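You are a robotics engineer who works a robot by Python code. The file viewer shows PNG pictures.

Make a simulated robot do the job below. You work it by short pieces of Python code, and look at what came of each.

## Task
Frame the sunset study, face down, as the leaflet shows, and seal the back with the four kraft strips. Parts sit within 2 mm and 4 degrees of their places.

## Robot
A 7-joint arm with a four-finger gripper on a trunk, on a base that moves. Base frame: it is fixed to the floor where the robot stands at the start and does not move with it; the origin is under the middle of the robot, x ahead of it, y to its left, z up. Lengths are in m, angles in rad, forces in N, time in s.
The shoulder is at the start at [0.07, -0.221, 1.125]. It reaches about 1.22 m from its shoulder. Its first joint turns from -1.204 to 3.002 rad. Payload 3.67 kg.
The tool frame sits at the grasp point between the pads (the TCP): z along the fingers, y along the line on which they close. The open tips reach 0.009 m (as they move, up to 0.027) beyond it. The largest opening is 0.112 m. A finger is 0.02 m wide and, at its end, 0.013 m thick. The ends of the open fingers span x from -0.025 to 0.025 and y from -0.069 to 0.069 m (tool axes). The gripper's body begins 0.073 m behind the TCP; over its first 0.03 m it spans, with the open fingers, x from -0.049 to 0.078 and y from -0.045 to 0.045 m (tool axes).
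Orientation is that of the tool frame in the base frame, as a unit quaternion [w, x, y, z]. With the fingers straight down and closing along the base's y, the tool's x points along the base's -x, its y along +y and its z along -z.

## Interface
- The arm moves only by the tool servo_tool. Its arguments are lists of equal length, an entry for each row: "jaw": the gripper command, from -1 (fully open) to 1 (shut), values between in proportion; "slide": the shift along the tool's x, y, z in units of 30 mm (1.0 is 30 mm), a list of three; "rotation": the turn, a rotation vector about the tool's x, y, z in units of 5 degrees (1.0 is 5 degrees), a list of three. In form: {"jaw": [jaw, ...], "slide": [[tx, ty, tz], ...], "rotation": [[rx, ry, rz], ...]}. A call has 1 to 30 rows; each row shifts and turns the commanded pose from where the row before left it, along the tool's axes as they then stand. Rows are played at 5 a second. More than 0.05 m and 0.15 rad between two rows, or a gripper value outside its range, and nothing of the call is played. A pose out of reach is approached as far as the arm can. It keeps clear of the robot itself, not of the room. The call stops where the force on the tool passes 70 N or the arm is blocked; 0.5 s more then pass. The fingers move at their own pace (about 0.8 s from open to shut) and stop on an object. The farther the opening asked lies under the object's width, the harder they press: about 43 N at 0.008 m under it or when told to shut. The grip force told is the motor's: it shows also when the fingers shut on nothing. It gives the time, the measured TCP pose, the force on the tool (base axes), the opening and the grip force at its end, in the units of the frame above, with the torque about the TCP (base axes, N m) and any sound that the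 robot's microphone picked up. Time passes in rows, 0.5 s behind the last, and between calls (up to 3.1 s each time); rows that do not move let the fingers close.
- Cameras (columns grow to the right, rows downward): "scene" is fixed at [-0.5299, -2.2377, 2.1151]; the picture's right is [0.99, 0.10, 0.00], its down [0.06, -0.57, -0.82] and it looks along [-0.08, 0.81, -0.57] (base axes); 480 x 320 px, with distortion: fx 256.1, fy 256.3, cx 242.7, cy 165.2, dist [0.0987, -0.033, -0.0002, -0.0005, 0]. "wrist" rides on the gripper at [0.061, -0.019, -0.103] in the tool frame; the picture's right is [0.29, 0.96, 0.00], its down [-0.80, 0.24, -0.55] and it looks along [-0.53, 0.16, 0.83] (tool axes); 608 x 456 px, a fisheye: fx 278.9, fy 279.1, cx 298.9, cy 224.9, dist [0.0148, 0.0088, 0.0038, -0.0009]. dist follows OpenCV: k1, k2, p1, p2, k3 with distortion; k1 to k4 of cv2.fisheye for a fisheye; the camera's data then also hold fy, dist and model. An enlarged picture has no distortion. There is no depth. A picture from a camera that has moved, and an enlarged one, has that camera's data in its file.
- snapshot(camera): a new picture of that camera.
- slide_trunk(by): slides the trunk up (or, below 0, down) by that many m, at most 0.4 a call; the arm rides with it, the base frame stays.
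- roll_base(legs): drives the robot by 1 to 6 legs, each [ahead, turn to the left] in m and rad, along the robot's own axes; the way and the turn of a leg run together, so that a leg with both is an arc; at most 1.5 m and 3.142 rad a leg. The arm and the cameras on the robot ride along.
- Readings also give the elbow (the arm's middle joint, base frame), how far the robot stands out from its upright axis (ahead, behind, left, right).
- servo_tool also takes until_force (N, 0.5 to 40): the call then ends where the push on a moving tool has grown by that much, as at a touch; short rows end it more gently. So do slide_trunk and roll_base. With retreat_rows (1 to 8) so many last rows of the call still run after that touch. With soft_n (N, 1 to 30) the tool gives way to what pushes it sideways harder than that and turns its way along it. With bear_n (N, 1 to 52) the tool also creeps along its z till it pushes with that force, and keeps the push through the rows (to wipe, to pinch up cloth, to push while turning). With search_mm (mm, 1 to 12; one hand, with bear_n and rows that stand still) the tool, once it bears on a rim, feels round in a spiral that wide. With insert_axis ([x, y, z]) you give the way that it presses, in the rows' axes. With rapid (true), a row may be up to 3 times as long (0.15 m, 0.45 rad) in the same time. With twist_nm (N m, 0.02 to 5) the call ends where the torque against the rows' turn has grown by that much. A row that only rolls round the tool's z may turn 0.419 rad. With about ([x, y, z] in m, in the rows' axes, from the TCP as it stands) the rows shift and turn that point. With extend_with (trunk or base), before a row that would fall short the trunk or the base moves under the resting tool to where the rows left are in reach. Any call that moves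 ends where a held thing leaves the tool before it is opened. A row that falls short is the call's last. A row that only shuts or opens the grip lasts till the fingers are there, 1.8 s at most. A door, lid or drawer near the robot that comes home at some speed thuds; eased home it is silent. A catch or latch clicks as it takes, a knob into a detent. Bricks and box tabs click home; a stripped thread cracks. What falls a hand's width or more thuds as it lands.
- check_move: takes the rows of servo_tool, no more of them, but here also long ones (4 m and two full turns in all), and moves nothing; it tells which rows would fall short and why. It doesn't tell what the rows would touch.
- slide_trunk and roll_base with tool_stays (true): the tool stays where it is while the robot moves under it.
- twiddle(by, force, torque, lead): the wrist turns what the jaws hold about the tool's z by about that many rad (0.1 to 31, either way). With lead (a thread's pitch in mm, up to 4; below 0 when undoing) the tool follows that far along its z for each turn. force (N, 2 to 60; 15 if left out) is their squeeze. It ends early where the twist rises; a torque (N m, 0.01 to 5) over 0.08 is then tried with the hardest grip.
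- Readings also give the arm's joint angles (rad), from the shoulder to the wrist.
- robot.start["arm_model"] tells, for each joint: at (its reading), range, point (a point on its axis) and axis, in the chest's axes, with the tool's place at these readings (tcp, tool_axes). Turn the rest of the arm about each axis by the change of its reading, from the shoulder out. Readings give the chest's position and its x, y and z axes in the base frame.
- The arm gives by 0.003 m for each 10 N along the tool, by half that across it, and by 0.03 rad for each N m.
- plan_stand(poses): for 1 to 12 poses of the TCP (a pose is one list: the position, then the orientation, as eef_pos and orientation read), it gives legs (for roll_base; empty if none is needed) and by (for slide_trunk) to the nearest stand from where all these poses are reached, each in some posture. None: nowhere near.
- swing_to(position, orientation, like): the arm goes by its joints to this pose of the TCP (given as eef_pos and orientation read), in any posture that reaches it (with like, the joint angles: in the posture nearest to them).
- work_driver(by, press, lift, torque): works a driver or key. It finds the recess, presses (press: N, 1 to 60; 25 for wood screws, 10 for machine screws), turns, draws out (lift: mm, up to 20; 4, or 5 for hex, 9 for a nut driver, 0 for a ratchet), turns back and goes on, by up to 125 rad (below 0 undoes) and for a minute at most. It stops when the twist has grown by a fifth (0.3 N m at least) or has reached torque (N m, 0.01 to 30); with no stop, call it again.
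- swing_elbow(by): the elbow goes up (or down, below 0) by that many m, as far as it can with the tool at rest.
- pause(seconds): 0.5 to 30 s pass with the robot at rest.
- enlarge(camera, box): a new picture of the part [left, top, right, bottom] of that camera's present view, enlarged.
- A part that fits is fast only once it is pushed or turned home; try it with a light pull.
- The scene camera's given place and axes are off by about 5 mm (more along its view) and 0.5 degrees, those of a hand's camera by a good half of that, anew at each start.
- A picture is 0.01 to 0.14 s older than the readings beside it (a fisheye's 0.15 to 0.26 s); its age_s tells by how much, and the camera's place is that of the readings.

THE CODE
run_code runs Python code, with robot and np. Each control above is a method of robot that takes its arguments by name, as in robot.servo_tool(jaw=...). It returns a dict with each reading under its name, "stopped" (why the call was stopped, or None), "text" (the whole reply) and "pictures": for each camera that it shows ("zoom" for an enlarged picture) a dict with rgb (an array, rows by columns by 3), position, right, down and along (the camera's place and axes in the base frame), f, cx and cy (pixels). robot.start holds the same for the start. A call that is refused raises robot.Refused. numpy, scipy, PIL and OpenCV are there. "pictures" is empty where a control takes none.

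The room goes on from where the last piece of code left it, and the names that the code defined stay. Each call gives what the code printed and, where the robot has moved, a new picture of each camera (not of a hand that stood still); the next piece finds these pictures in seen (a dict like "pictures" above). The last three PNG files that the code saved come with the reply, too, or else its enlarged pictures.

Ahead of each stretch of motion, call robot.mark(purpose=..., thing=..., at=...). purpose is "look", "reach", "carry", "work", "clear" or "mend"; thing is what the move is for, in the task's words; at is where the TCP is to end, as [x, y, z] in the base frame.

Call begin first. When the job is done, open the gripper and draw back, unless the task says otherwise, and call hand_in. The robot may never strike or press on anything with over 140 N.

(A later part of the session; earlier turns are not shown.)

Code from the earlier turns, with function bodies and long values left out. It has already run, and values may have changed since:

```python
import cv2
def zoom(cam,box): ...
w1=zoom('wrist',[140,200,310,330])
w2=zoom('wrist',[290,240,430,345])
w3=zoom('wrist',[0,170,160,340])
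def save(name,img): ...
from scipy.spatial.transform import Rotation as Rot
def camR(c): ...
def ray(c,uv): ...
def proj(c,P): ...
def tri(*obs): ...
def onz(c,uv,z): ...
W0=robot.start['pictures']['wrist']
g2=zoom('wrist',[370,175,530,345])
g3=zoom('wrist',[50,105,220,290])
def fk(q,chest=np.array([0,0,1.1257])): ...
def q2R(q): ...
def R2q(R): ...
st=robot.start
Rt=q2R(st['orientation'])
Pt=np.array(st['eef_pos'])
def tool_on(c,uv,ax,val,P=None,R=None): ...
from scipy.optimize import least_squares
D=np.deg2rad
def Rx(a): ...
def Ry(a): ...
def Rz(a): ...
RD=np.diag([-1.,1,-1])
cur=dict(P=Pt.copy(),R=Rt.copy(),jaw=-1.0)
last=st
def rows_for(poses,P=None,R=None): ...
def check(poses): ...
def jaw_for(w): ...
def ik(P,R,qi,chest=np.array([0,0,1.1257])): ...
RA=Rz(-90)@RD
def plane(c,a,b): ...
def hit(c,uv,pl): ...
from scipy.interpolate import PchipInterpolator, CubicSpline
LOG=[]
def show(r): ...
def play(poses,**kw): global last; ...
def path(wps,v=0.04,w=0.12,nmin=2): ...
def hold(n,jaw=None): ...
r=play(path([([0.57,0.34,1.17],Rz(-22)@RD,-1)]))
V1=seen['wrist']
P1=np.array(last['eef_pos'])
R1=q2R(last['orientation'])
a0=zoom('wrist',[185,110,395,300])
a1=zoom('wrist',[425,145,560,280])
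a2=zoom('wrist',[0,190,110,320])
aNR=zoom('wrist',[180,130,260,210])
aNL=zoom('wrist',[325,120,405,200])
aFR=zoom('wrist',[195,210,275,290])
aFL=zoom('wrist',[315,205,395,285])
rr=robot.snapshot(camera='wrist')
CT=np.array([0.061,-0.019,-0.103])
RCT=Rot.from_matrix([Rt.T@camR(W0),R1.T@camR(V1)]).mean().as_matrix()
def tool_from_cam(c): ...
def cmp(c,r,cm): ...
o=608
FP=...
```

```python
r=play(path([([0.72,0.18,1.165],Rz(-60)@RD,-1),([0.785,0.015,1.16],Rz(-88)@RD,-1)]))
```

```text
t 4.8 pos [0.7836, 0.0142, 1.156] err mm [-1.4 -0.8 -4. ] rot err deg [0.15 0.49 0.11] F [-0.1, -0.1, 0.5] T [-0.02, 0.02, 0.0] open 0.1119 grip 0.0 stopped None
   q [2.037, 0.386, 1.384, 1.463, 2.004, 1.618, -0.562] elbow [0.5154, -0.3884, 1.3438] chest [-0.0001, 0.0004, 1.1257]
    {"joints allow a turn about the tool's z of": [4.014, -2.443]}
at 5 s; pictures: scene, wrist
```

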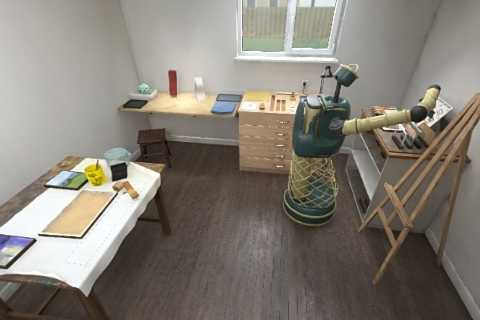

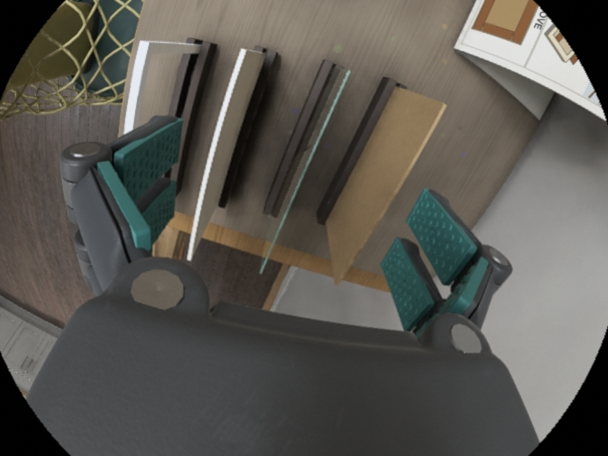

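```python
V2=seen['wrist'];cmp(V2,last,cur);C2=dict(cur);r2=last
b0=zoom('wrist',[305,40,385,120]);b1=zoom('wrist',[225,215,305,295])
b2=zoom('wrist',[205,20,285,100]);b3=zoom('wrist',[155,205,235,285])
b4=zoom('wrist',[380,60,460,140]);b5=zoom('wrist',[300,225,380,305])
b6=zoom('wrist',[115,15,225,105]);b7=zoom('wrist',[450,0,560,70])
save('a0.png',np.vstack([np.hstack([b0['rgb'],b1['rgb']]),np.hstack([b2['rgb'],b3['rgb']])]))
save('a1.png',np.vstack([np.hstack([b4['rgb'],b5['rgb']]),np.hstack([b6['rgb'],b7['rgb']])]))
save('a2.png',np.hstack([a2['rgb'],w3['rgb']]))
```

```text
cam [-0.8 -0.8 -2.4] [0.06 0.46 0.2 ]
  eef [-1.4 -0.8 -4. ] [0.15 0.49 0.11]
  fk [-2.4 -1.  -2.2] [0.07 0.34 0.14]
at 5 s; pictures: a0.png, a1.png, a2.png
```

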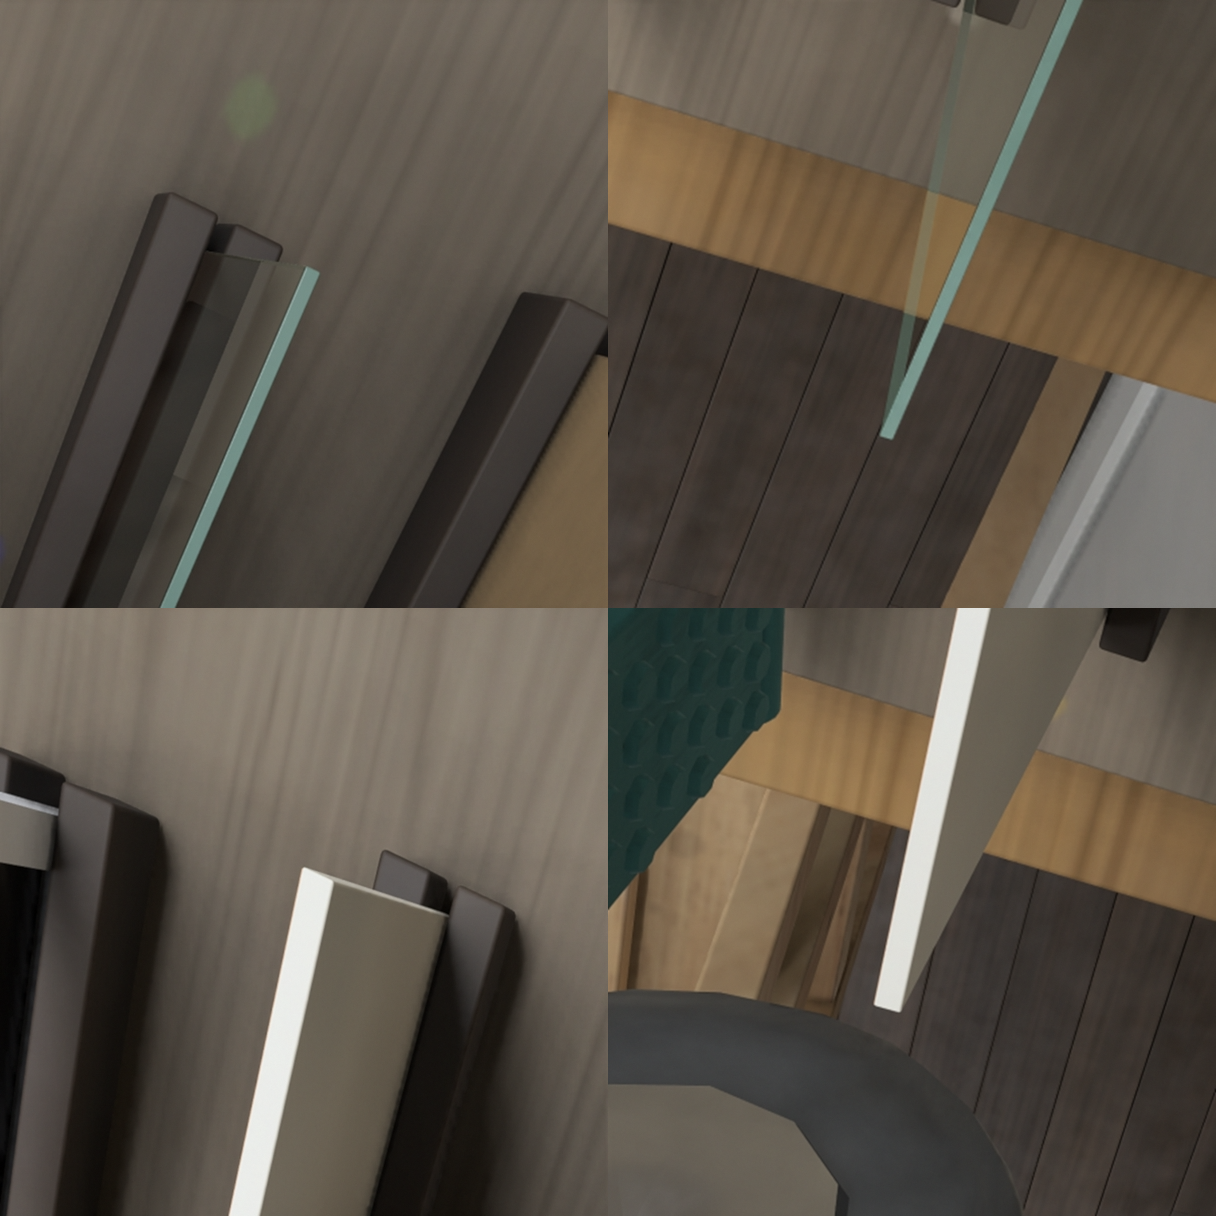

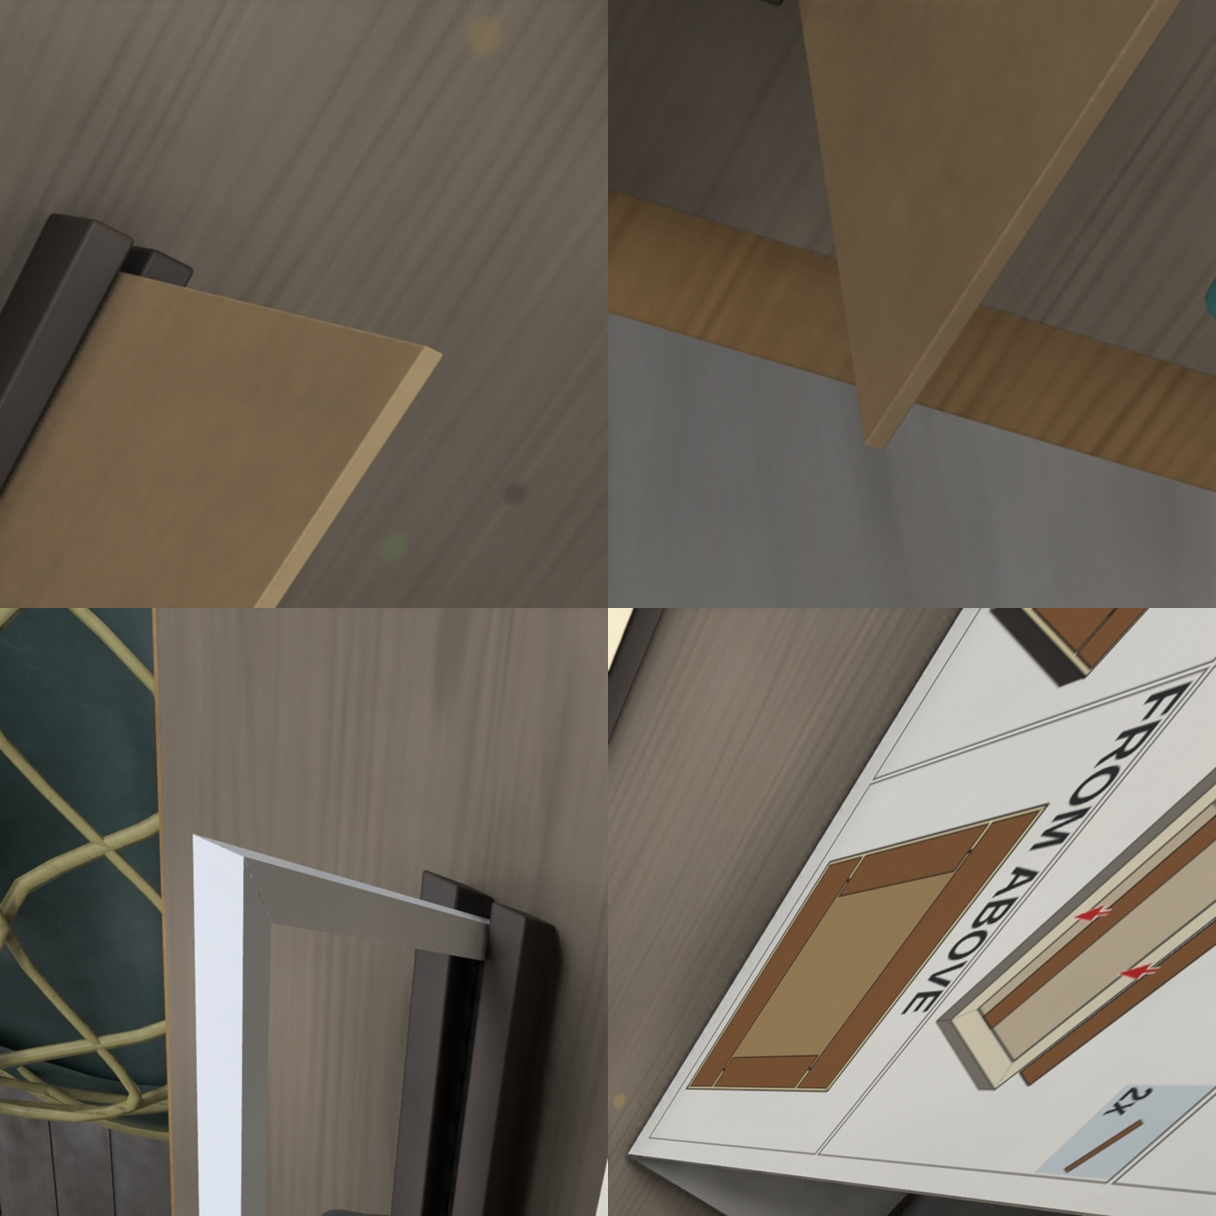

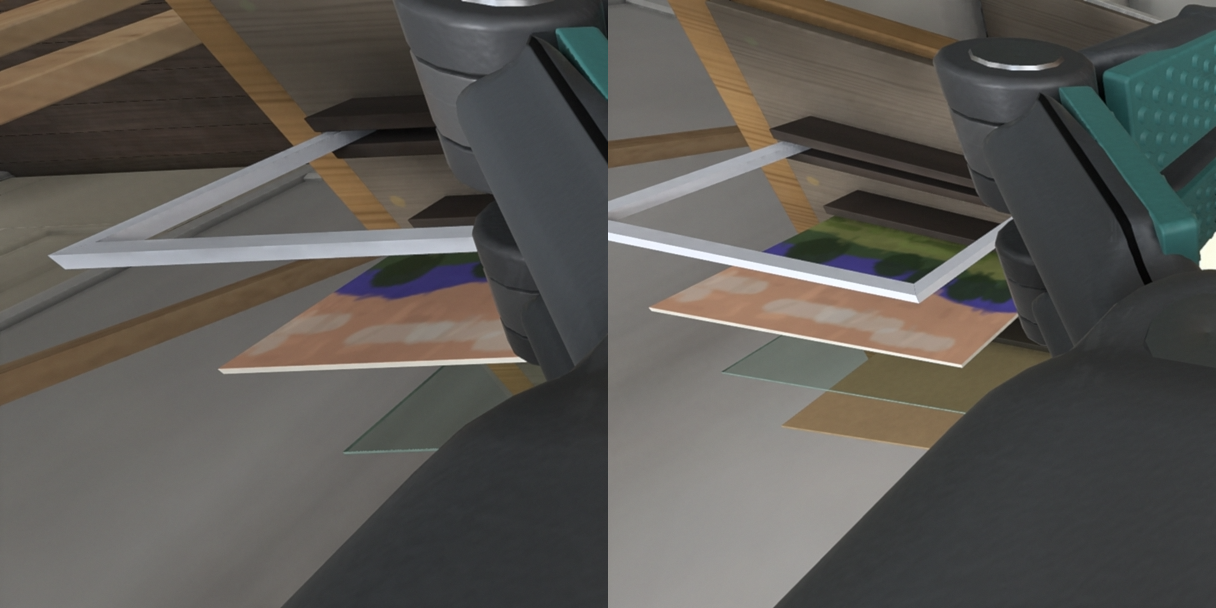

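```python
lf=zoom('wrist',[470,0,535,50]);print(lf['f'],b7['f'])
o=608
OBS=dict(
 glassR=[(b1,(887-o,437.5)),(a2,(344,452.5)),(w3,(722.5-o,371.5))],
 studyR=[(b3,(887-o,1008.5-o)),(a2,(220.5,371.5)),(w3,(650-o,309.5))],
 studyL=[(b2,(318,873-o)),(w3,(962.5-o,365.5))],
 backR=[(b5,(873.5-o,447.5)),(w3,(783-o,425.5))],
 spacL1=[(b6,(193,834-o)),(w3,(916-o,293))],
 spacL2=[(b6,(245,857-o)),(w3,(920-o,302))])
TP={}
for k,v in OBS.items():
    TP[k],e=tri(*v);print(k,TP[k],e)
zt=np.mean([p[2] for p in TP.values()]);print(zt)
for n,a,b in [('glass',(b0,(312.5,269)),(b1,(887-o,437.5))),('study',(b2,(318,873-o)),(b3,(887-o,1008.5-o))),('back',(b4,(434,350.5)),(b5,(873.5-o,447.5)))]:
    A=onz(*a,zt);B=onz(*b,zt);print(n,A,B,(A+B)/2,np.linalg.norm(A-B),np.rad2deg(np.arctan2(-(A-B)[0],(A-B)[1])))
for n,c,a,b in [('glass',b0,(306,266.5),(319.5,271.5)),('study',b2,(302,867-o),(334.5,878.5-o)),('back',b4,(426,346),(442,355)),('spacer',b6,(193,834-o),(245,857-o))]:
    print(n,np.linalg.norm(onz(c,a,zt)-onz(c,b,zt)))
save('a0.png',cv2.resize(lf['rgb'],None,fx=2,fy=2,interpolation=cv2.INTER_CUBIC))
```

```text
457.8 413.0
glassR [ 0.7881 -0.1182  1.0621] [0.0011, 0.0015, 0.0005]
studyR [ 0.7153 -0.1264  1.0627] [0.001, 0.0015, 0.0009]
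studyL [0.7246 0.0711 1.0616] [0.0, 0.0]
backR [ 0.8657 -0.1084  1.0623] [0.0003, 0.0003]
spacL1 [0.6447 0.0623 1.0609] [0.0002, 0.0002]
spacL2 [0.6534 0.0622 1.0613] [0.0, 0.0]
1.0618011249354673
glass [0.7971 0.0798 1.0618] [ 0.7889 -0.1175  1.0618] [ 0.793  -0.0188  1.0618] 0.19747775476760093 -2.3887057636758233
study [0.7246 0.0711 1.0618] [ 0.7159 -0.1265  1.0618] [ 0.7203 -0.0277  1.0618] 0.19777263670100576 -2.5225336480907243
back [0.8742 0.0883 1.0618] [ 0.866  -0.1085  1.0618] [ 0.8701 -0.0101  1.0618] 0.1968905129089889 -2.379498060211269
glass 0.001649100681877904
study 0.0039058113011572215
back 0.0025966452597198015
spacer 0.00831696851961029
at 5 s; pictures: a0.png
```

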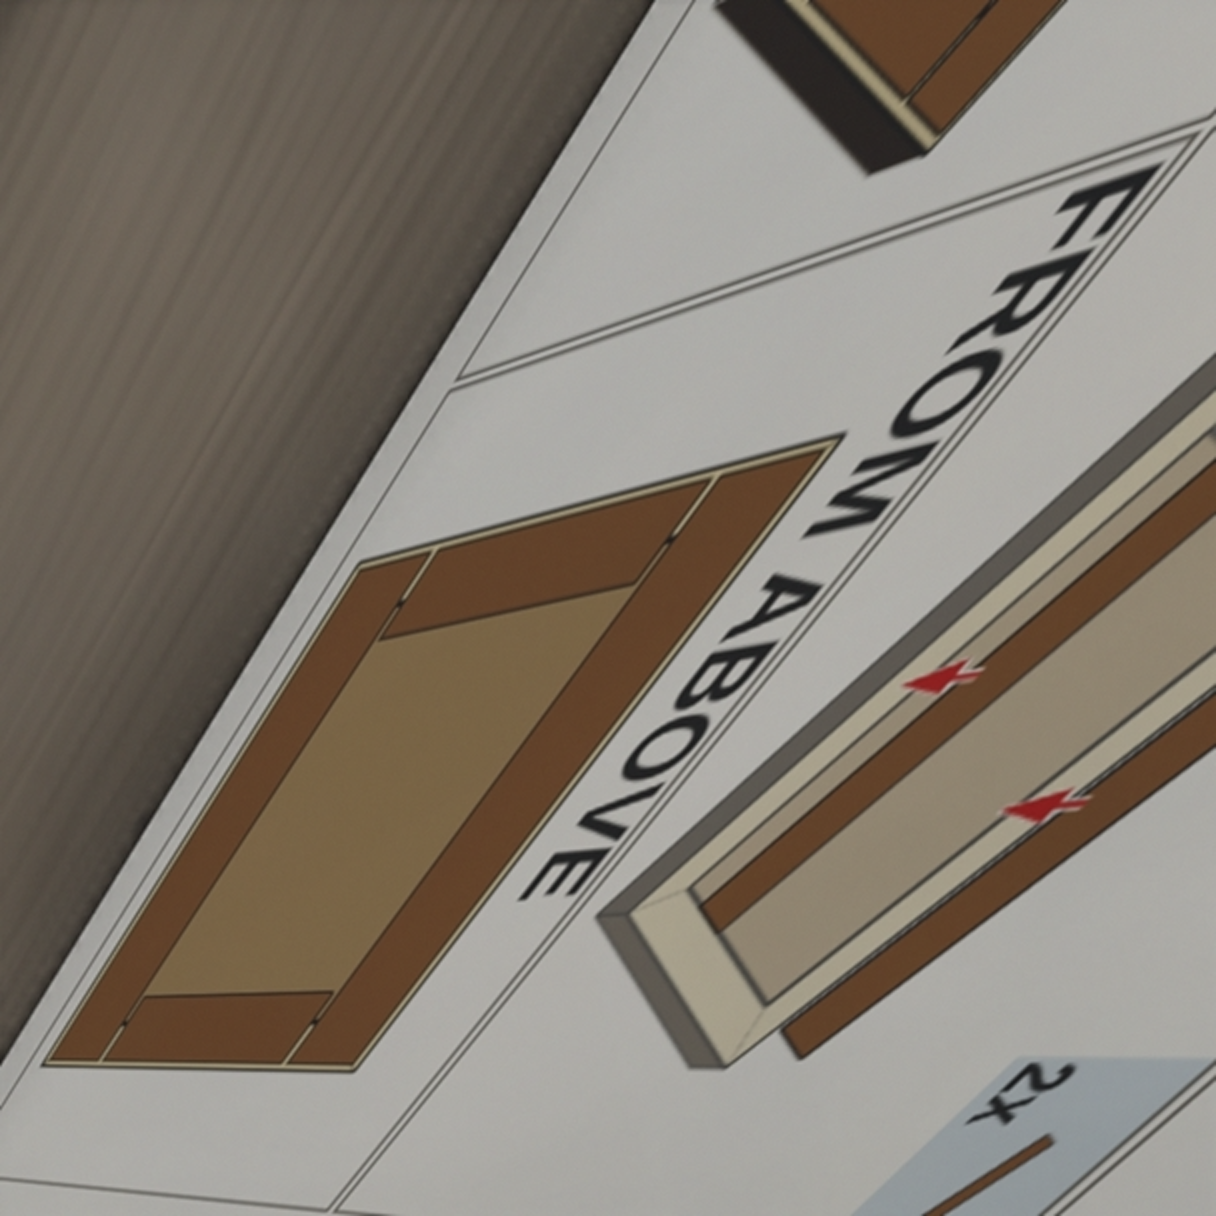

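```python
big=cv2.resize(lf['rgb'],None,fx=2,fy=2,interpolation=cv2.INTER_CUBIC)
k=4;m=40
M=cv2.getPerspectiveTransform(np.float32([[846,433],[354,1071.5],[42,1066],[358,564]]),np.float32([[m,m],[m+250*k,m],[m+250*k,m+200*k],[m,m+200*k]]))
LF=cv2.warpPerspective(big,M,(250*k+2*m,200*k+2*m),flags=cv2.INTER_CUBIC);save('a0.png',LF)
from scipy.signal import find_peaks
from scipy.ndimage import gaussian_filter1d, map_coordinates
g=LF[...,0].astype(float)
for n,p in dict(h_mid=g[300:560].mean(0),h_top=g[80:160].mean(0),h_bot=g[720:800].mean(0),v_mid=g[:,400:700].mean(1),v_l=g[:,70:120].mean(1),v_r=g[:,960:1010].mean(1)).items():
    d2=gaussian_filter1d(p,1.5,order=2);pk,_=find_peaks(d2,height=0.8);print(n,(pk-m)/k)
```

```text
h_mid [ -0.25   3.75  39.5  210.   245.75 249.75]
h_top [  0.25   4.   245.75 249.75]
h_bot [ -0.5    3.5  245.25 249.75]
v_mid [  0.25   4.25  39.75 161.25 196.5  200.75]
v_l [  0.25   4.    39.5   43.25 157.   161.   196.25 200.25]
v_r [  0.25   4.25  39.5   43.75 157.5  162.   196.75 201.25]
at 5 s; pictures: a0.png
```

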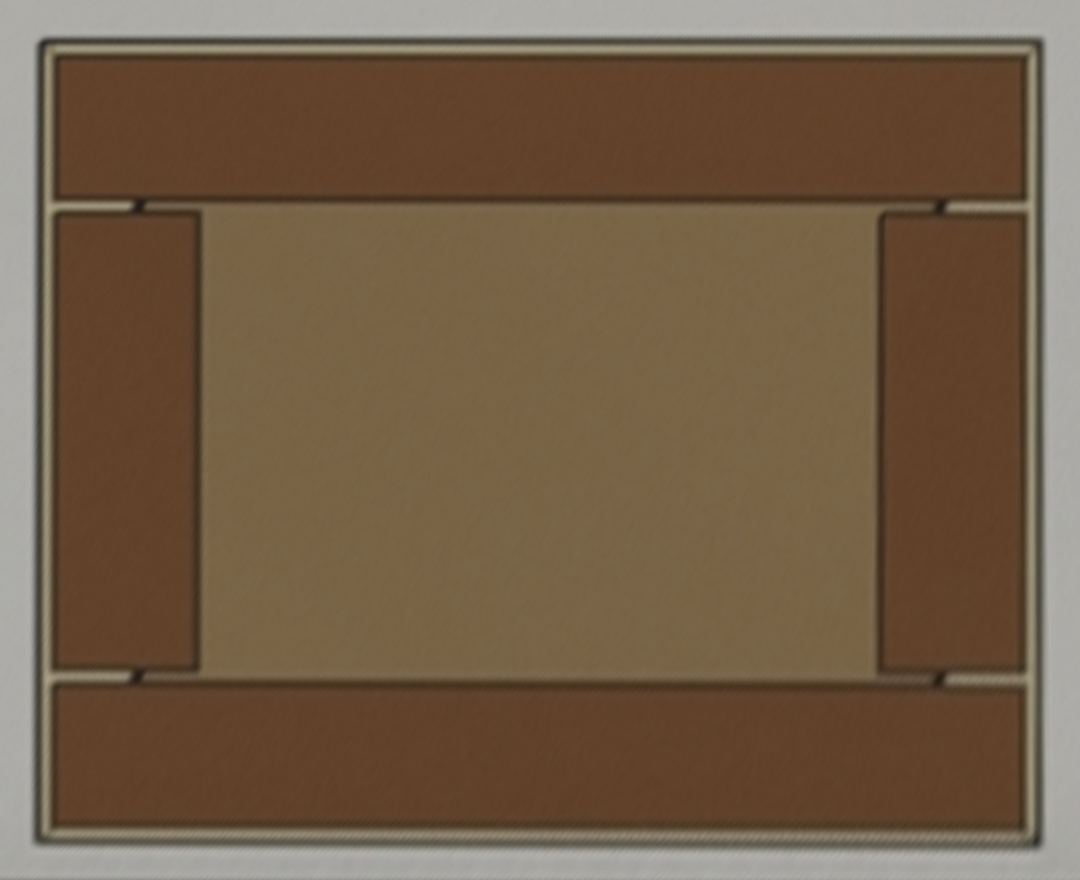

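```python
def fused(r=None,c=None):
    r=last if r is None else r
    if c is None: c=robot.snapshot(camera='wrist')['pictures']['wrist']
    Pc,Rc=tool_from_cam(c);Pe,Re=np.array(r['eef_pos']),q2R(r['orientation'])
    Pf,Rf,_=fk(np.array(r['joint angles']),np.array([0,0,r['chest position'][2]]))
    return (Pc*0.45+Pe*0.25+Pf*0.3),Rot.from_matrix([Rc,Re,Rf]).mean([0.45,0.25,0.3]).as_matrix(),c
def sync(verbose=True):
    P,R,c=fused()
    if verbose: cmp(c,last,cur)
    cur.update(P=P,R=R);return c
sync()
YAW=-2.45
RG=Rz(YAW)@RA
robot.mark(purpose='reach',thing='glass',at=[0.793,-0.019,1.073])
r=play(path([([0.793,-0.017,1.115],RG,jaw_for(0.04)),([0.793,-0.0188,1.073],RG,jaw_for(0.03))],v=0.02))
V3=sync();C3=dict(cur)
```

```text
cam [-0.8 -0.8 -2.4] [0.06 0.46 0.2 ]
  eef [-1.4 -0.8 -4. ] [0.15 0.49 0.11]
  fk [-2.4 -1.  -2.2] [0.07 0.34 0.14]
t 6.6 pos [0.7957, -0.0165, 1.0735] err mm [2.7 2.3 0.5] rot err deg [ 0.32 -0.33 -0.14] F [-0.6, 0.8, 0.2] T [0.02, 0.0, -0.01] open 0.031 grip 0.0 stopped None
   q [1.965, 0.447, 1.335, 1.536, 1.923, 1.522, -0.485] elbow [0.5189, -0.4144, 1.3028] chest [-0.0002, 0.0004, 1.1256]
    {"joints allow a turn about the tool's z of": [4.014, -2.443]}
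  cam [2.7 0.7 0.9] [ 0.08 -0.27 -0.23]
  eef [2.7 2.3 0.5] [ 0.32 -0.33 -0.14]
  fk [1.6 1.9 2. ] [ 0.22 -0.38 -0.22]
at 7 s; pictures: scene, wrist
```

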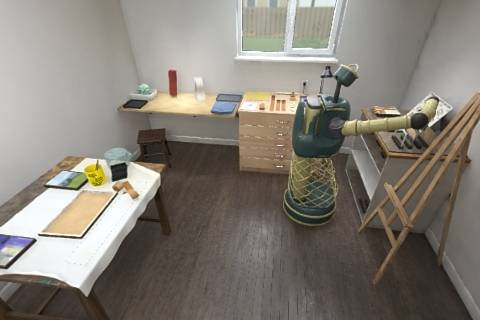

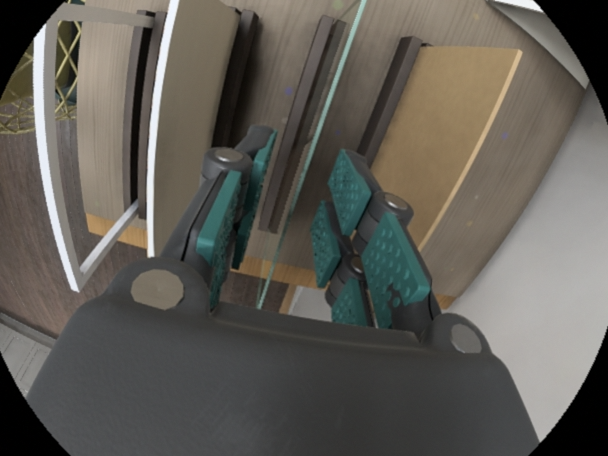

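```python
c0=zoom('wrist',[225,110,385,320]);c1=zoom('wrist',[225,250,305,330]);c2=zoom('wrist',[480,20,560,100]);c3=zoom('wrist',[40,240,120,320]);c4=zoom('wrist',[290,0,390,80])
save('a0.png',cv2.resize(c0['rgb'],None,fx=2,fy=2,interpolation=cv2.INTER_CUBIC))
save('a1.png',np.vstack([np.hstack([c1['rgb'],c2['rgb']]),np.hstack([c3['rgb'],c4['rgb']])]))
```

```text
at 7 s; pictures: a0.png, a1.png
```

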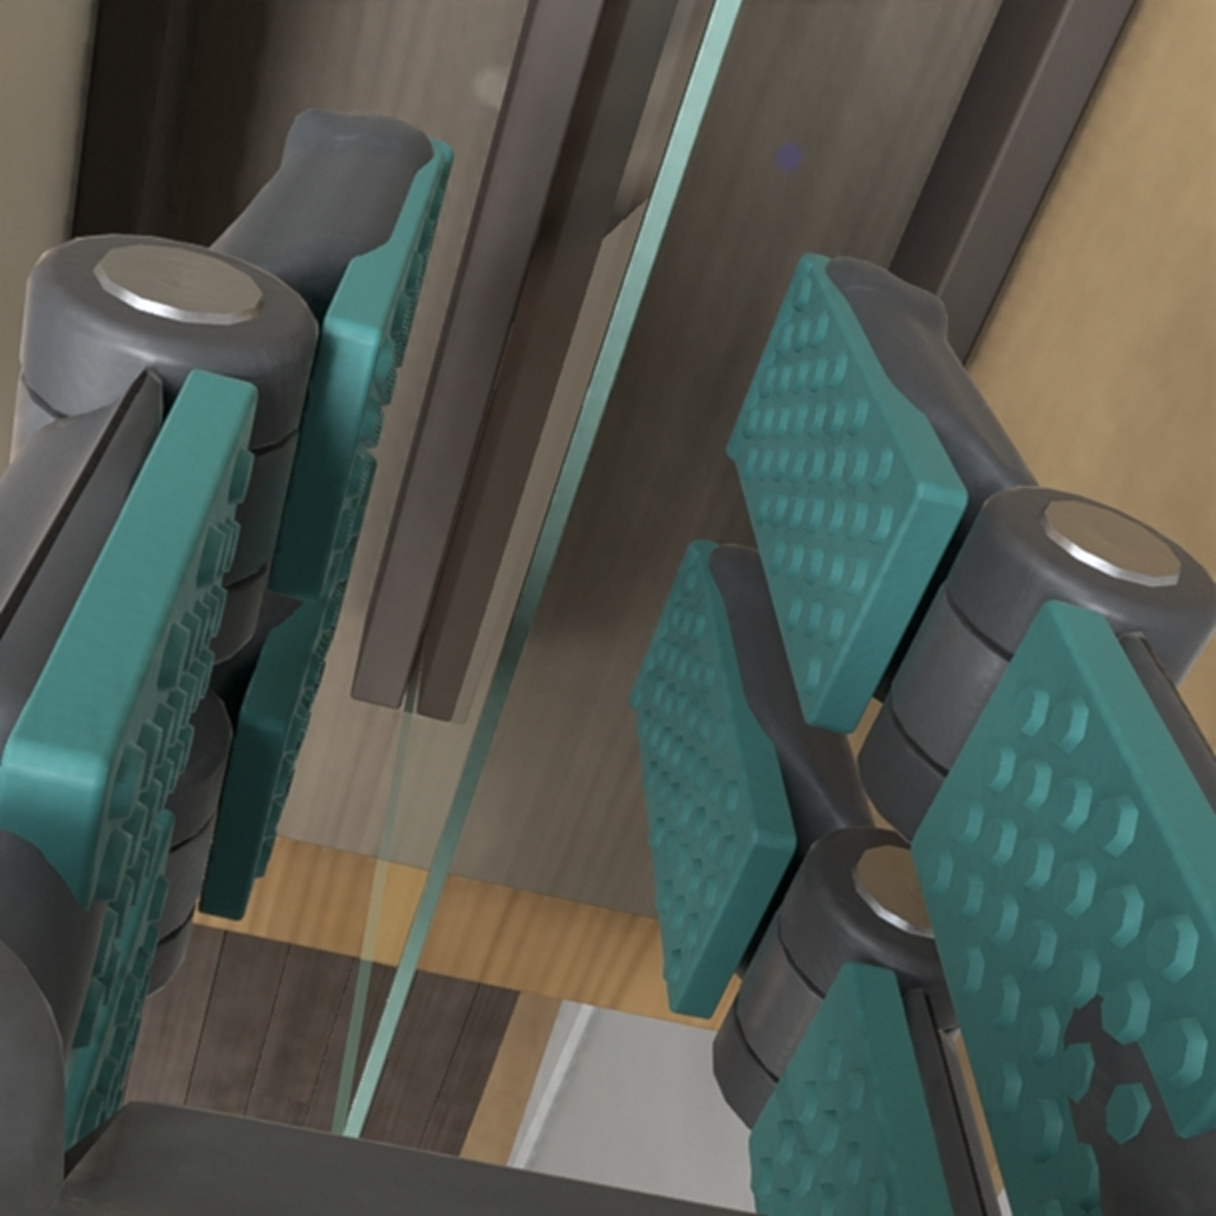

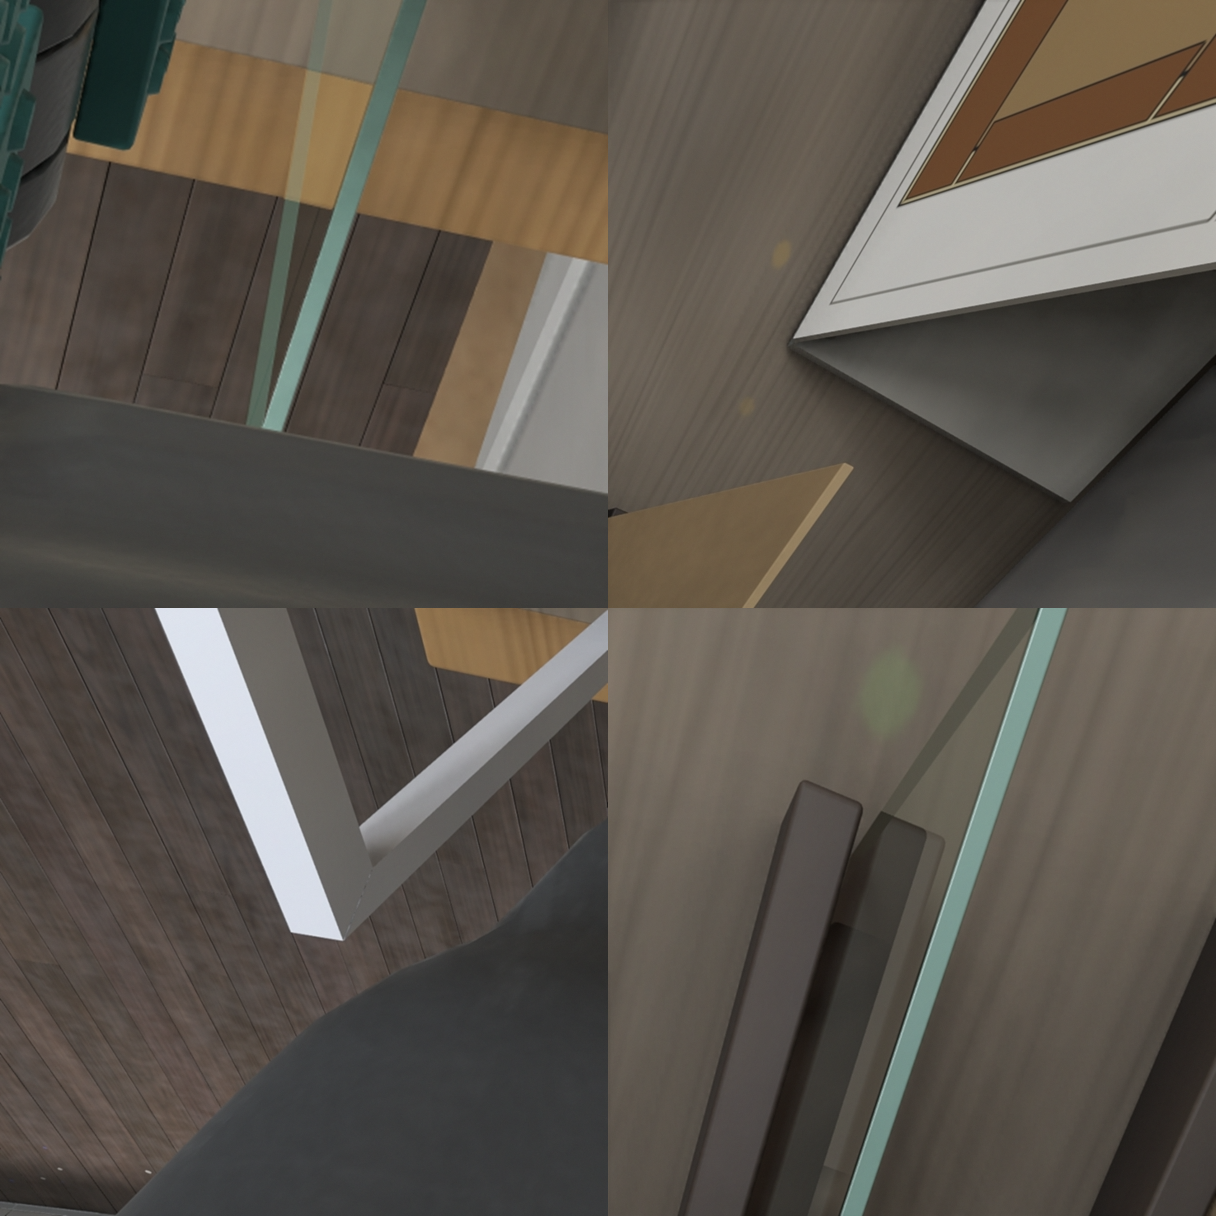

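```python
VIEWS={}
def key(c): return tuple(np.round(c['position'],4))
def addview(c,r):
    P,R,_=fused(r,c);VIEWS[key(c)]=dict(P=P,R=R,Pe=P.copy(),Re=R.copy())
addview(W0,st);addview(V1,LOG[0][1]);addview(V2,LOG[1][1]);addview(V3,LOG[2][1])
def nr(c,uv):
    o,d=ray(c,uv);return camR(c).T@d
o=608
OBS.update(oNL=[FP['oNL'],(w1,(544.5,260))],iNL=[FP['iNL'],(w1,(490,281))],
  backL=[(b4,(434,350.5)),(c2,(849-o,465))],
  spacR1=[(c3,(290.5,932-o)),(a2,(48,256))],spacR2=[(c3,(343.5,940-o)),(a2,(66,268.5))],
  s1a=[(a1,(121,146)),(w2,(211,230))],s1b=[(a1,(198,143)),(w2,(281,248))],s2c=[(a1,(155,347)),(w2,(212,403))],s2b=[(a1,(311,137)),(w2,(379,272))],
  spot1=[(a1,(41,50)),(w2,(176,103))],blk=[(a1,(50,183)),(w2,(161,213))],
  spotg=[(b0,(251,107)),(c4,(890-o,693-o))],leafc=[(b7,(630-o,1154-o)),(c2,(793-o,339))],leafd=[(lf,(21,533)),(c2,(897-o,206))],spoty=[(b4,(484,37)),(c2,(782-o,253))])
h2=lambda u,v:((u-0.5)/2,(v-0.5)/2)
# pad corners: (cam,uv,xsign,outer?,ysign,state,base?)
PADS=[(g2,(150,85),1,1,1,0,0),(g2,(97,173),1,0,1,0,0),(g2,(70,213),-1,0,1,0,0),(g2,(28,283),-1,1,1,0,0),(g2,(305,251),1,1,1,0,1),(g2,(213,342),1,0,1,0,1),(g2,(170,397),-1,0,1,0,1),(g2,(106,463),-1,1,1,0,1),
 (g3,(505,145),1,1,-1,0,0),(g3,(502,250),1,0,-1,0,0),(g3,(498,295),-1,0,-1,0,0),(g3,(497,375),-1,1,-1,0,0),(g3,(345,222),1,1,-1,0,1),
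 (c0,h2(802,256),1,1,1,1,0),(c0,h2(729,452),1,0,1,1,0),(c0,h2(688,543),-1,0,1,1,0),(c0,h2(632,705),-1,1,1,1,0),(c0,h2(920,492),1,1,1,1,1),(c0,h2(805,720),1,0,1,1,1),(c0,h2(755,838),-1,0,1,1,1),(c0,h2(670,1010),-1,1,1,1,1),
 (c0,h2(448,145),1,1,-1,1,0),(c0,h2(378,335),1,1,-1,1,1),(c0,h2(243,918),-1,1,-1,1,1)]
HE=dict(t=CT.copy(),R=RCT.copy());PTS={}
def ba(verbose=True):
    vk=list(VIEWS);pk=list(OBS)
    x0=np.r_[np.zeros(6),0.0245,0.0055,0.0565,0.016,0.009,0.0265,0.045,np.zeros(6*len(vk)),np.concatenate([tri(*OBS[k])[0] for k in pk])]
    ob=[(vk.index(key(c)),i,nr(c,uv)) for i,k in enumerate(pk) for c,uv in OBS[k]]
    pd=[(nr(p[0],p[1]),)+p[2:] for p in PADS]
    def un(x):
        t=CT+x[:3];R=Rot.from_rotvec(x[3:6]).as_matrix()@RCT
        dv=x[13:13+6*len(vk)].reshape(-1,6)
        return t,R,dv,[(VIEWS[k]['P']+d[:3],Rot.from_rotvec(d[3:]).as_matrix()@VIEWS[k]['R']) for k,d in zip(vk,dv)],x[13+6*len(vk):].reshape(-1,3)
    def f(x):
        t,R,dv,vs,X=un(x);a,b,h0,h1,z0,z1,L=x[6:13]
        res=[x[:3]/0.003,x[3:6]/D(0.3),[(a-0.0245)/0.0004,(a+b-0.03)/0.0001,(h0-0.0565)/0.0004,(h0-h1-0.04045)/0.0003,(z0-0.0087)/0.0006,(z1-0.0265)/0.0007],(dv[:,:3]/0.0006).ravel(),(dv[:,3:]/D(0.07)).ravel()]
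        for vi,pi,d in ob:
            P,Rv=vs[vi];q=R.T@(Rv.T@(X[pi]-P)-t);res.append((q/np.linalg.norm(q)-d)/0.0007)
        for d,xs,out,ys,s,base in pd:
            q=R.T@(np.array([xs*(a if out else b),ys*(h1 if s else h0),(z1 if s else z0)-L*base])-t);res.append((q/np.linalg.norm(q)-d)/0.004)
        return np.concatenate(res)
    s=least_squares(f,x0,loss='soft_l1',f_scale=1.5,x_scale=1e-3)
    t,R,dv,vs,X=un(s.x);HE.update(t=t,R=R)
    for k,(P,Rv) in zip(vk,vs): VIEWS[k].update(Pe=P,Re=Rv)
    PTS.update(dict(zip(pk,X)))
    sd=np.sqrt(np.diag(np.linalg.inv(s.jac.T@s.jac)))
    if verbose:
        print('cost',s.cost,len(s.fun),'dt mm',s.x[:3]*1e3,'+-',sd[:3]*1e3,'dR deg',np.rad2deg(s.x[3:6]),'+-',np.rad2deg(sd[3:6]),'pads',s.x[6:13]);print(np.c_[dv[:,:3]*1e3,np.rad2deg(dv[:,3:])].round(2))
        for k in pk: print(k,PTS[k])
def cc(c,tool=False):
    """camera dict with the refined pose (or in the tool frame)"""
    if tool: P,R=np.zeros(3),np.eye(3)
    else: v=VIEWS[key(c)];P,R=v['Pe'],v['Re']
    d=dict(c);Rc=R@HE['R'];d.update(position=P+R@HE['t'],right=Rc[:,0],down=Rc[:,1],along=Rc[:,2]);return d
ba()
zt=np.mean([PTS[k][2] for k in ['glassR','studyR','studyL','backR','backL']])
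v=VIEWS[key(V3)]
for c,uv in [(c4,(1052-o,2)),(c4,(852-o,606)),(c1,(272,429)),(b0,(312.5,269)),(b1,(887-o,437.5))]:
    X=onz(cc(c),uv,zt);print(X,v['Re'].T@(X-v['Pe']))
print(v)
```

```text
cost 254.5421241046183 240 dt mm [-2.0726  2.4823 -1.1966] +- [0.4379 0.3145 0.9505] dR deg [-0.0664  0.2394  0.1094] +- [0.1128 0.155  0.0933] pads [0.0246 0.0054 0.057  0.017  0.0084 0.027  0.0457]
[[-0.35  0.04  0.31  0.02 -0.03 -0.04]
 [ 0.29 -0.39 -0.47 -0.01  0.03  0.04]
 [ 0.06  0.14  0.21  0.01 -0.03 -0.01]
 [-0.01  0.18 -0.08 -0.01  0.03 -0.01]]
glassR [ 0.791  -0.1207  1.0598]
studyR [ 0.7174 -0.1283  1.0608]
studyL [0.7265 0.0702 1.0599]
backR [ 0.8694 -0.1124  1.0592]
spacL1 [0.6459 0.0617 1.0596]
spacL2 [0.6546 0.0614 1.06  ]
oNL [0.6209 0.4499 0.9304]
iNL [0.6446 0.4236 0.9309]
backL [0.8772 0.0868 1.0624]
spacR1 [ 0.6379 -0.1362  1.061 ]
spacR2 [ 0.6457 -0.137   1.0605]
s1a [0.6306 0.554  0.9483]
s1b [0.6331 0.5906 0.9473]
s2c [0.7478 0.6014 0.9501]
s2b [0.6356 0.6434 0.9466]
spot1 [0.5923 0.5268 0.9096]
blk [0.6619 0.5454 0.9091]
spotg [0.8032 0.1034 0.9145]
leafc [0.9366 0.1704 0.9172]
leafd [0.9417 0.2021 0.9286]
spoty [0.8581 0.127  1.0269]
[0.8004 0.0761 1.0604] [0.0934 0.0006 0.0139]
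[0.7986 0.0388 1.0604] [0.056  0.0006 0.0138]
[ 0.7918 -0.1031  1.0604] [-0.086   0.0004  0.0133]
[0.7999 0.0788 1.0604] [0.096  0.     0.0139]
[ 0.7909 -0.12    1.0604] [-0.103   0.0002  0.0133]
{'P': array([ 0.7954, -0.0173,  1.0741]), 'R': array([[ 0.0463,  0.9989,  0.0055],
       [ 0.9989, -0.0463,  0.0031],
       [ 0.0034,  0.0054, -1.    ]]), 'Pe': array([ 0.7954, -0.0172,  1.074 ]), 'Re': array([[ 0.0465,  0.9989,  0.005 ],
       [ 0.9989, -0.0465,  0.0029],
       [ 0.0031,  0.0048, -1.    ]])}
at 7 s; pictures: none, as the robot has not moved
```

```python
del OBS['spoty']
ba()
zt=np.mean([PTS[k][2] for k in ['glassR','studyR','studyL','backR','backL']])
v=VIEWS[key(V3)]
for c,uv in [(c4,(1052-o,2)),(c4,(852-o,606)),(c1,(272,429)),(b0,(312.5,269)),(b1,(887-o,437.5))]:
    X=onz(cc(c),uv,zt);print(X,v['Re'].T@(X-v['Pe']))
for zz in (0.929,0.931,0.933):
    Q={k:onz(cc(v_[0]),v_[1],zz) for k,v_ in FP.items()};print(zz,np.mean(list(Q.values()),0))
    for a,b in ['NR NL'.split(),'FR FL'.split(),'NR FR'.split(),'NL FL'.split()]:
        print(a,b,[round(float(np.linalg.norm(Q[t+a]-Q[t+b])),4) for t in 'oi'],np.rad2deg(np.arctan2(*(Q['o'+b]-Q['o'+a])[[1,0]])).round(2))
```

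```text
cost 30.232168149045975 234 dt mm [-2.1269  2.4296 -1.2064] +- [0.4364 0.3145 0.9509] dR deg [-0.0804  0.2596  0.0836] +- [0.1128 0.1558 0.0926] pads [0.0246 0.0054 0.057  0.017  0.0084 0.027  0.0457]
[[-0.35  0.02  0.37  0.01 -0.04 -0.04]
 [ 0.32 -0.37 -0.42 -0.02  0.03  0.05]
 [ 0.41  0.26  0.22  0.01  0.01 -0.01]
 [-0.38  0.07 -0.18 -0.01 -0.02 -0.01]]
glassR [ 0.7913 -0.1207  1.0595]
studyR [ 0.7178 -0.1284  1.0606]
studyL [0.7267 0.0704 1.0598]
backR [ 0.8698 -0.1124  1.0589]
spacL1 [0.6461 0.0618 1.0595]
spacL2 [0.6548 0.0615 1.0599]
oNL [0.6208 0.45   0.9304]
iNL [0.6446 0.4238 0.9308]
backL [0.8781 0.0873 1.061 ]
spacR1 [ 0.6381 -0.1357  1.061 ]
spacR2 [ 0.6459 -0.1365  1.0606]
s1a [0.6305 0.5541 0.9483]
s1b [0.6329 0.5908 0.9474]
s2c [0.7477 0.6017 0.95  ]
s2b [0.6354 0.6436 0.9467]
spot1 [0.5922 0.5269 0.9096]
blk [0.6618 0.5455 0.9091]
spotg [0.8032 0.1037 0.9133]
leafc [0.9373 0.1711 0.9158]
leafd [0.9423 0.2029 0.9275]
[0.8    0.0761 1.06  ] [0.0935 0.0006 0.0142]
[0.7983 0.0387 1.06  ] [0.056  0.0006 0.0141]
[ 0.7915 -0.1036  1.06  ] [-0.0864  0.0004  0.0137]
[0.8003 0.079  1.06  ] [0.0964 0.0007 0.0142]
[ 0.7913 -0.1203  1.06  ] [-0.1031  0.001   0.0136]
0.929 [0.7163 0.3194 0.929 ]
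NR NL [0.253, 0.2025] 87.32
FR FL [0.2533, 0.2018] 87.28
NR FR [0.2023, 0.1512] -2.76
NL FL [0.2025, 0.1514] -2.66
0.931 [0.7151 0.3196 0.931 ]
NR NL [0.2515, 0.2014] 87.32
FR FL [0.2519, 0.2006] 87.28
NR FR [0.2012, 0.1504] -2.76
NL FL [0.2013, 0.1505] -2.66
0.933 [0.7139 0.3197 0.933 ]
NR NL [0.25, 0.2002] 87.32
FR FL [0.2504, 0.1995] 87.28
NR FR [0.2, 0.1495] -2.76
NL FL [0.2001, 0.1496] -2.66
at 7 s; pictures: none, as the robot has not moved
```

```python
P=cur['P']+cur['R']@np.array([-0.002,0.0004,0.002])
r=play([(P,cur['R'],jaw_for(0.018)),(P,cur['R'],jaw_for(0.01)),(P,cur['R'],1),(P,cur['R'],1),(P,cur['R'],1)])
V4=sync()
d0=zoom('wrist',[225,110,385,320])
```

```text
t 8.1 pos [0.7943, -0.0171, 1.07] err mm [-1.4  2.2 -2.1] rot err deg [ 0.14 -0.02 -0.02] F [0.8, -0.6, 0.1] T [-0.08, -0.07, -0.04] open 0.0018 grip 38.6 stopped None
   q [1.963, 0.449, 1.332, 1.539, 1.92, 1.518, -0.483] elbow [0.5189, -0.4125, 1.2997] chest [-0.0001, 0.0004, 1.1256]
    {'mean force': [0.08, 0.44, 0.11], "joints allow a turn about the tool's z of": [4.014, -2.443]}
  cam [-0.3  0.4 -1. ] [ 0.03 -0.1  -0.17]
  eef [-1.4  2.2 -2.1] [ 0.14 -0.02 -0.02]
  fk [-0.9  1.3 -0.3] [ 0.01 -0.1  -0.12]
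at 8 s; pictures: scene, wrist, 056_zoom.png
```

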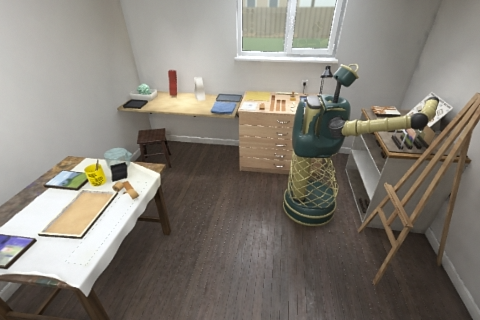

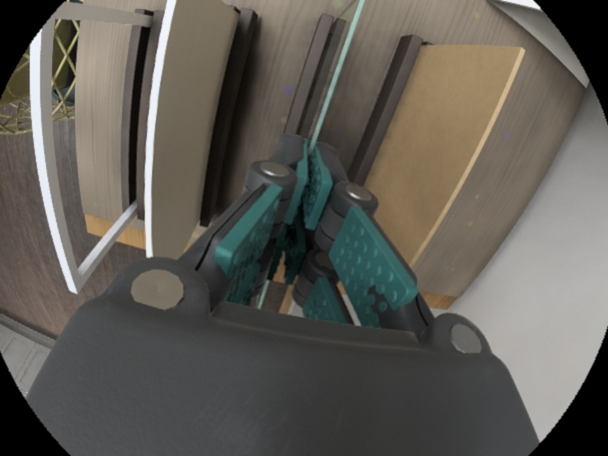

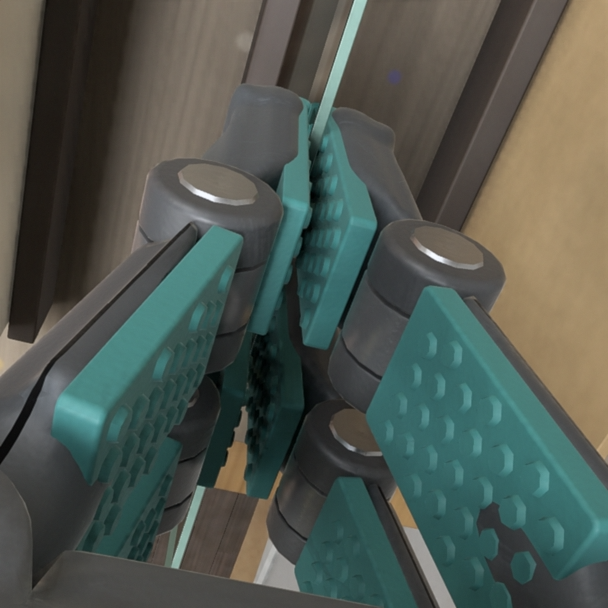

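```python
FR=dict(c=np.array([0.7151,0.3196,0.931]),yaw=-2.7)
def Fw(u,v,h): return FR['c']+Rz(FR['yaw'])@np.array([u,v,h])
def Fl(P): return (np.array(P)-FR['c'])@Rz(FR['yaw'])
def Rlay(th): return Rz(FR['yaw'])@Ry(-(90-th))@RA
Eg=np.array([-0.002,0,0.159])
Rl=Rlay(28);Pl=Fw(0.066,0,0.022)-Rl@Eg
P0=cur['P'].copy()
robot.mark(purpose='carry',thing='glass',at=[float(x) for x in Fw(0.073,0,-0.015)-Rlay(17)@Eg])
p1=path([(P0+[0,0,0.04],cur['R'],1),(P0+[0.001,0.04,0.062],RG,1),([0.785,0.19,1.13],Rlay(82),1),([0.70,0.30,1.09],Rlay(52),1),(Pl,Rl,1)],v=0.035,w=0.11)
print(len(p1),Pl)
for p,R,j in p1[:6]: print(p)
r=play(p1);V5=sync();addview(V5,r)
```

```text
18 [0.6409 0.3251 1.0276]
[ 0.7949 -0.0182  1.0814]
[ 0.7949 -0.0182  1.1072]
[0.7956 0.0038 1.129 ]
[0.7958 0.0392 1.1329]
[0.7947 0.0749 1.1327]
[0.7927 0.112  1.1321]
t 9.4 pos [0.7977, 0.0333, 1.1323] err mm [ 156.8 -291.8  104.7] rot err deg [ 2.38 62.03  0.4 ] F [0.1, -0.1, 0.0] T [0.04, -0.01, 0.0] open 0.0 grip 32.6 stopped stopped in row 4: the held thing left the tool; the commanded pose is now the measured one
   q [2.012, 0.344, 1.365, 1.428, 1.986, 1.588, -0.489] elbow [0.5296, -0.3647, 1.3309] chest [0.0015, -0.0007, 1.1262]
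    {"joints allow a turn about the tool's z of": [4.014, -2.443], 'stopped in row 4': 'the held thing left the tool; the commanded pose is now the measured one'}
  cam [-0.  -0.8 -0.7] [-0.01  0.04 -0.16]
  eef [0. 0. 0.] [0. 0. 0.]
  fk [-1.1  0.6  1. ] [ 0.05 -0.04 -0.08]
at 9 s; pictures: scene, wrist
```

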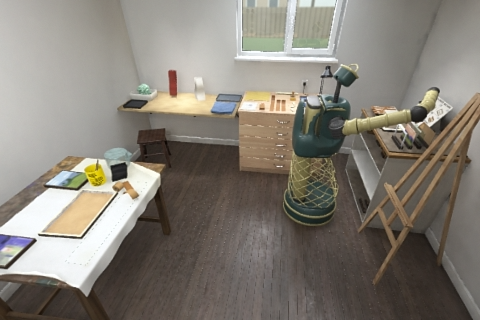

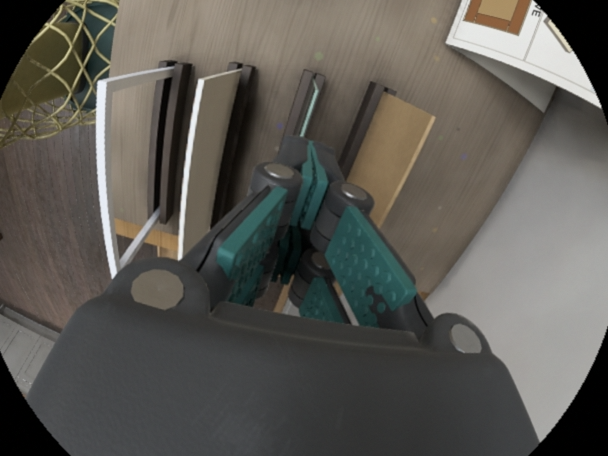

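```python
print(last['text'])
f0=zoom('wrist',[270,55,350,135]);f1=zoom('wrist',[265,125,365,235]);f2=zoom('scene',[390,110,450,155]);f3=zoom('wrist',[225,110,385,320])
save('a0.png',np.vstack([np.hstack([f0['rgb'],f1['rgb']]),np.hstack([d0['rgb'],f3['rgb']])]))
save('a1.png',cv2.resize(f2['rgb'],None,fx=2,fy=2,interpolation=cv2.INTER_CUBIC))
save('a2.png',cv2.resize(d0['rgb'][60:360,180:440],None,fx=4,fy=4,interpolation=cv2.INTER_CUBIC))
```

```text
t: 9.4
eef_pos: [0.7977, 0.0333, 1.1323]
orientation: [0.001, 0.72, 0.694, -0.002]
wrist_force: [0.1, -0.1, 0.0]
ft_torque: [0.04, -0.01, 0.0]
opening: 0.0
grip_force: 32.6
joint angles: [2.012, 0.344, 1.365, 1.428, 1.986, 1.588, -0.489]
elbow: [0.5296, -0.3647, 1.3309]
joints allow a turn about the tool's z of: [4.014, -2.443]
trunk travel left (down, up): [-0.573, 0.267]
robot x, y, heading: [-0.0018, -0.0001, -0.002]
stands out: [0.852, 0.28, 0.3, 0.453]
chest position: [0.0015, -0.0007, 1.1262]
chest axes: [[1.0, -0.0004, -0.0002], [0.0004, 1.0, 0.001], [0.0002, -0.001, 1.0]]
stopped in row 4: the held thing left the tool; the commanded pose is now the measured one
at 9 s; pictures: a0.png, a1.png, a2.png
```

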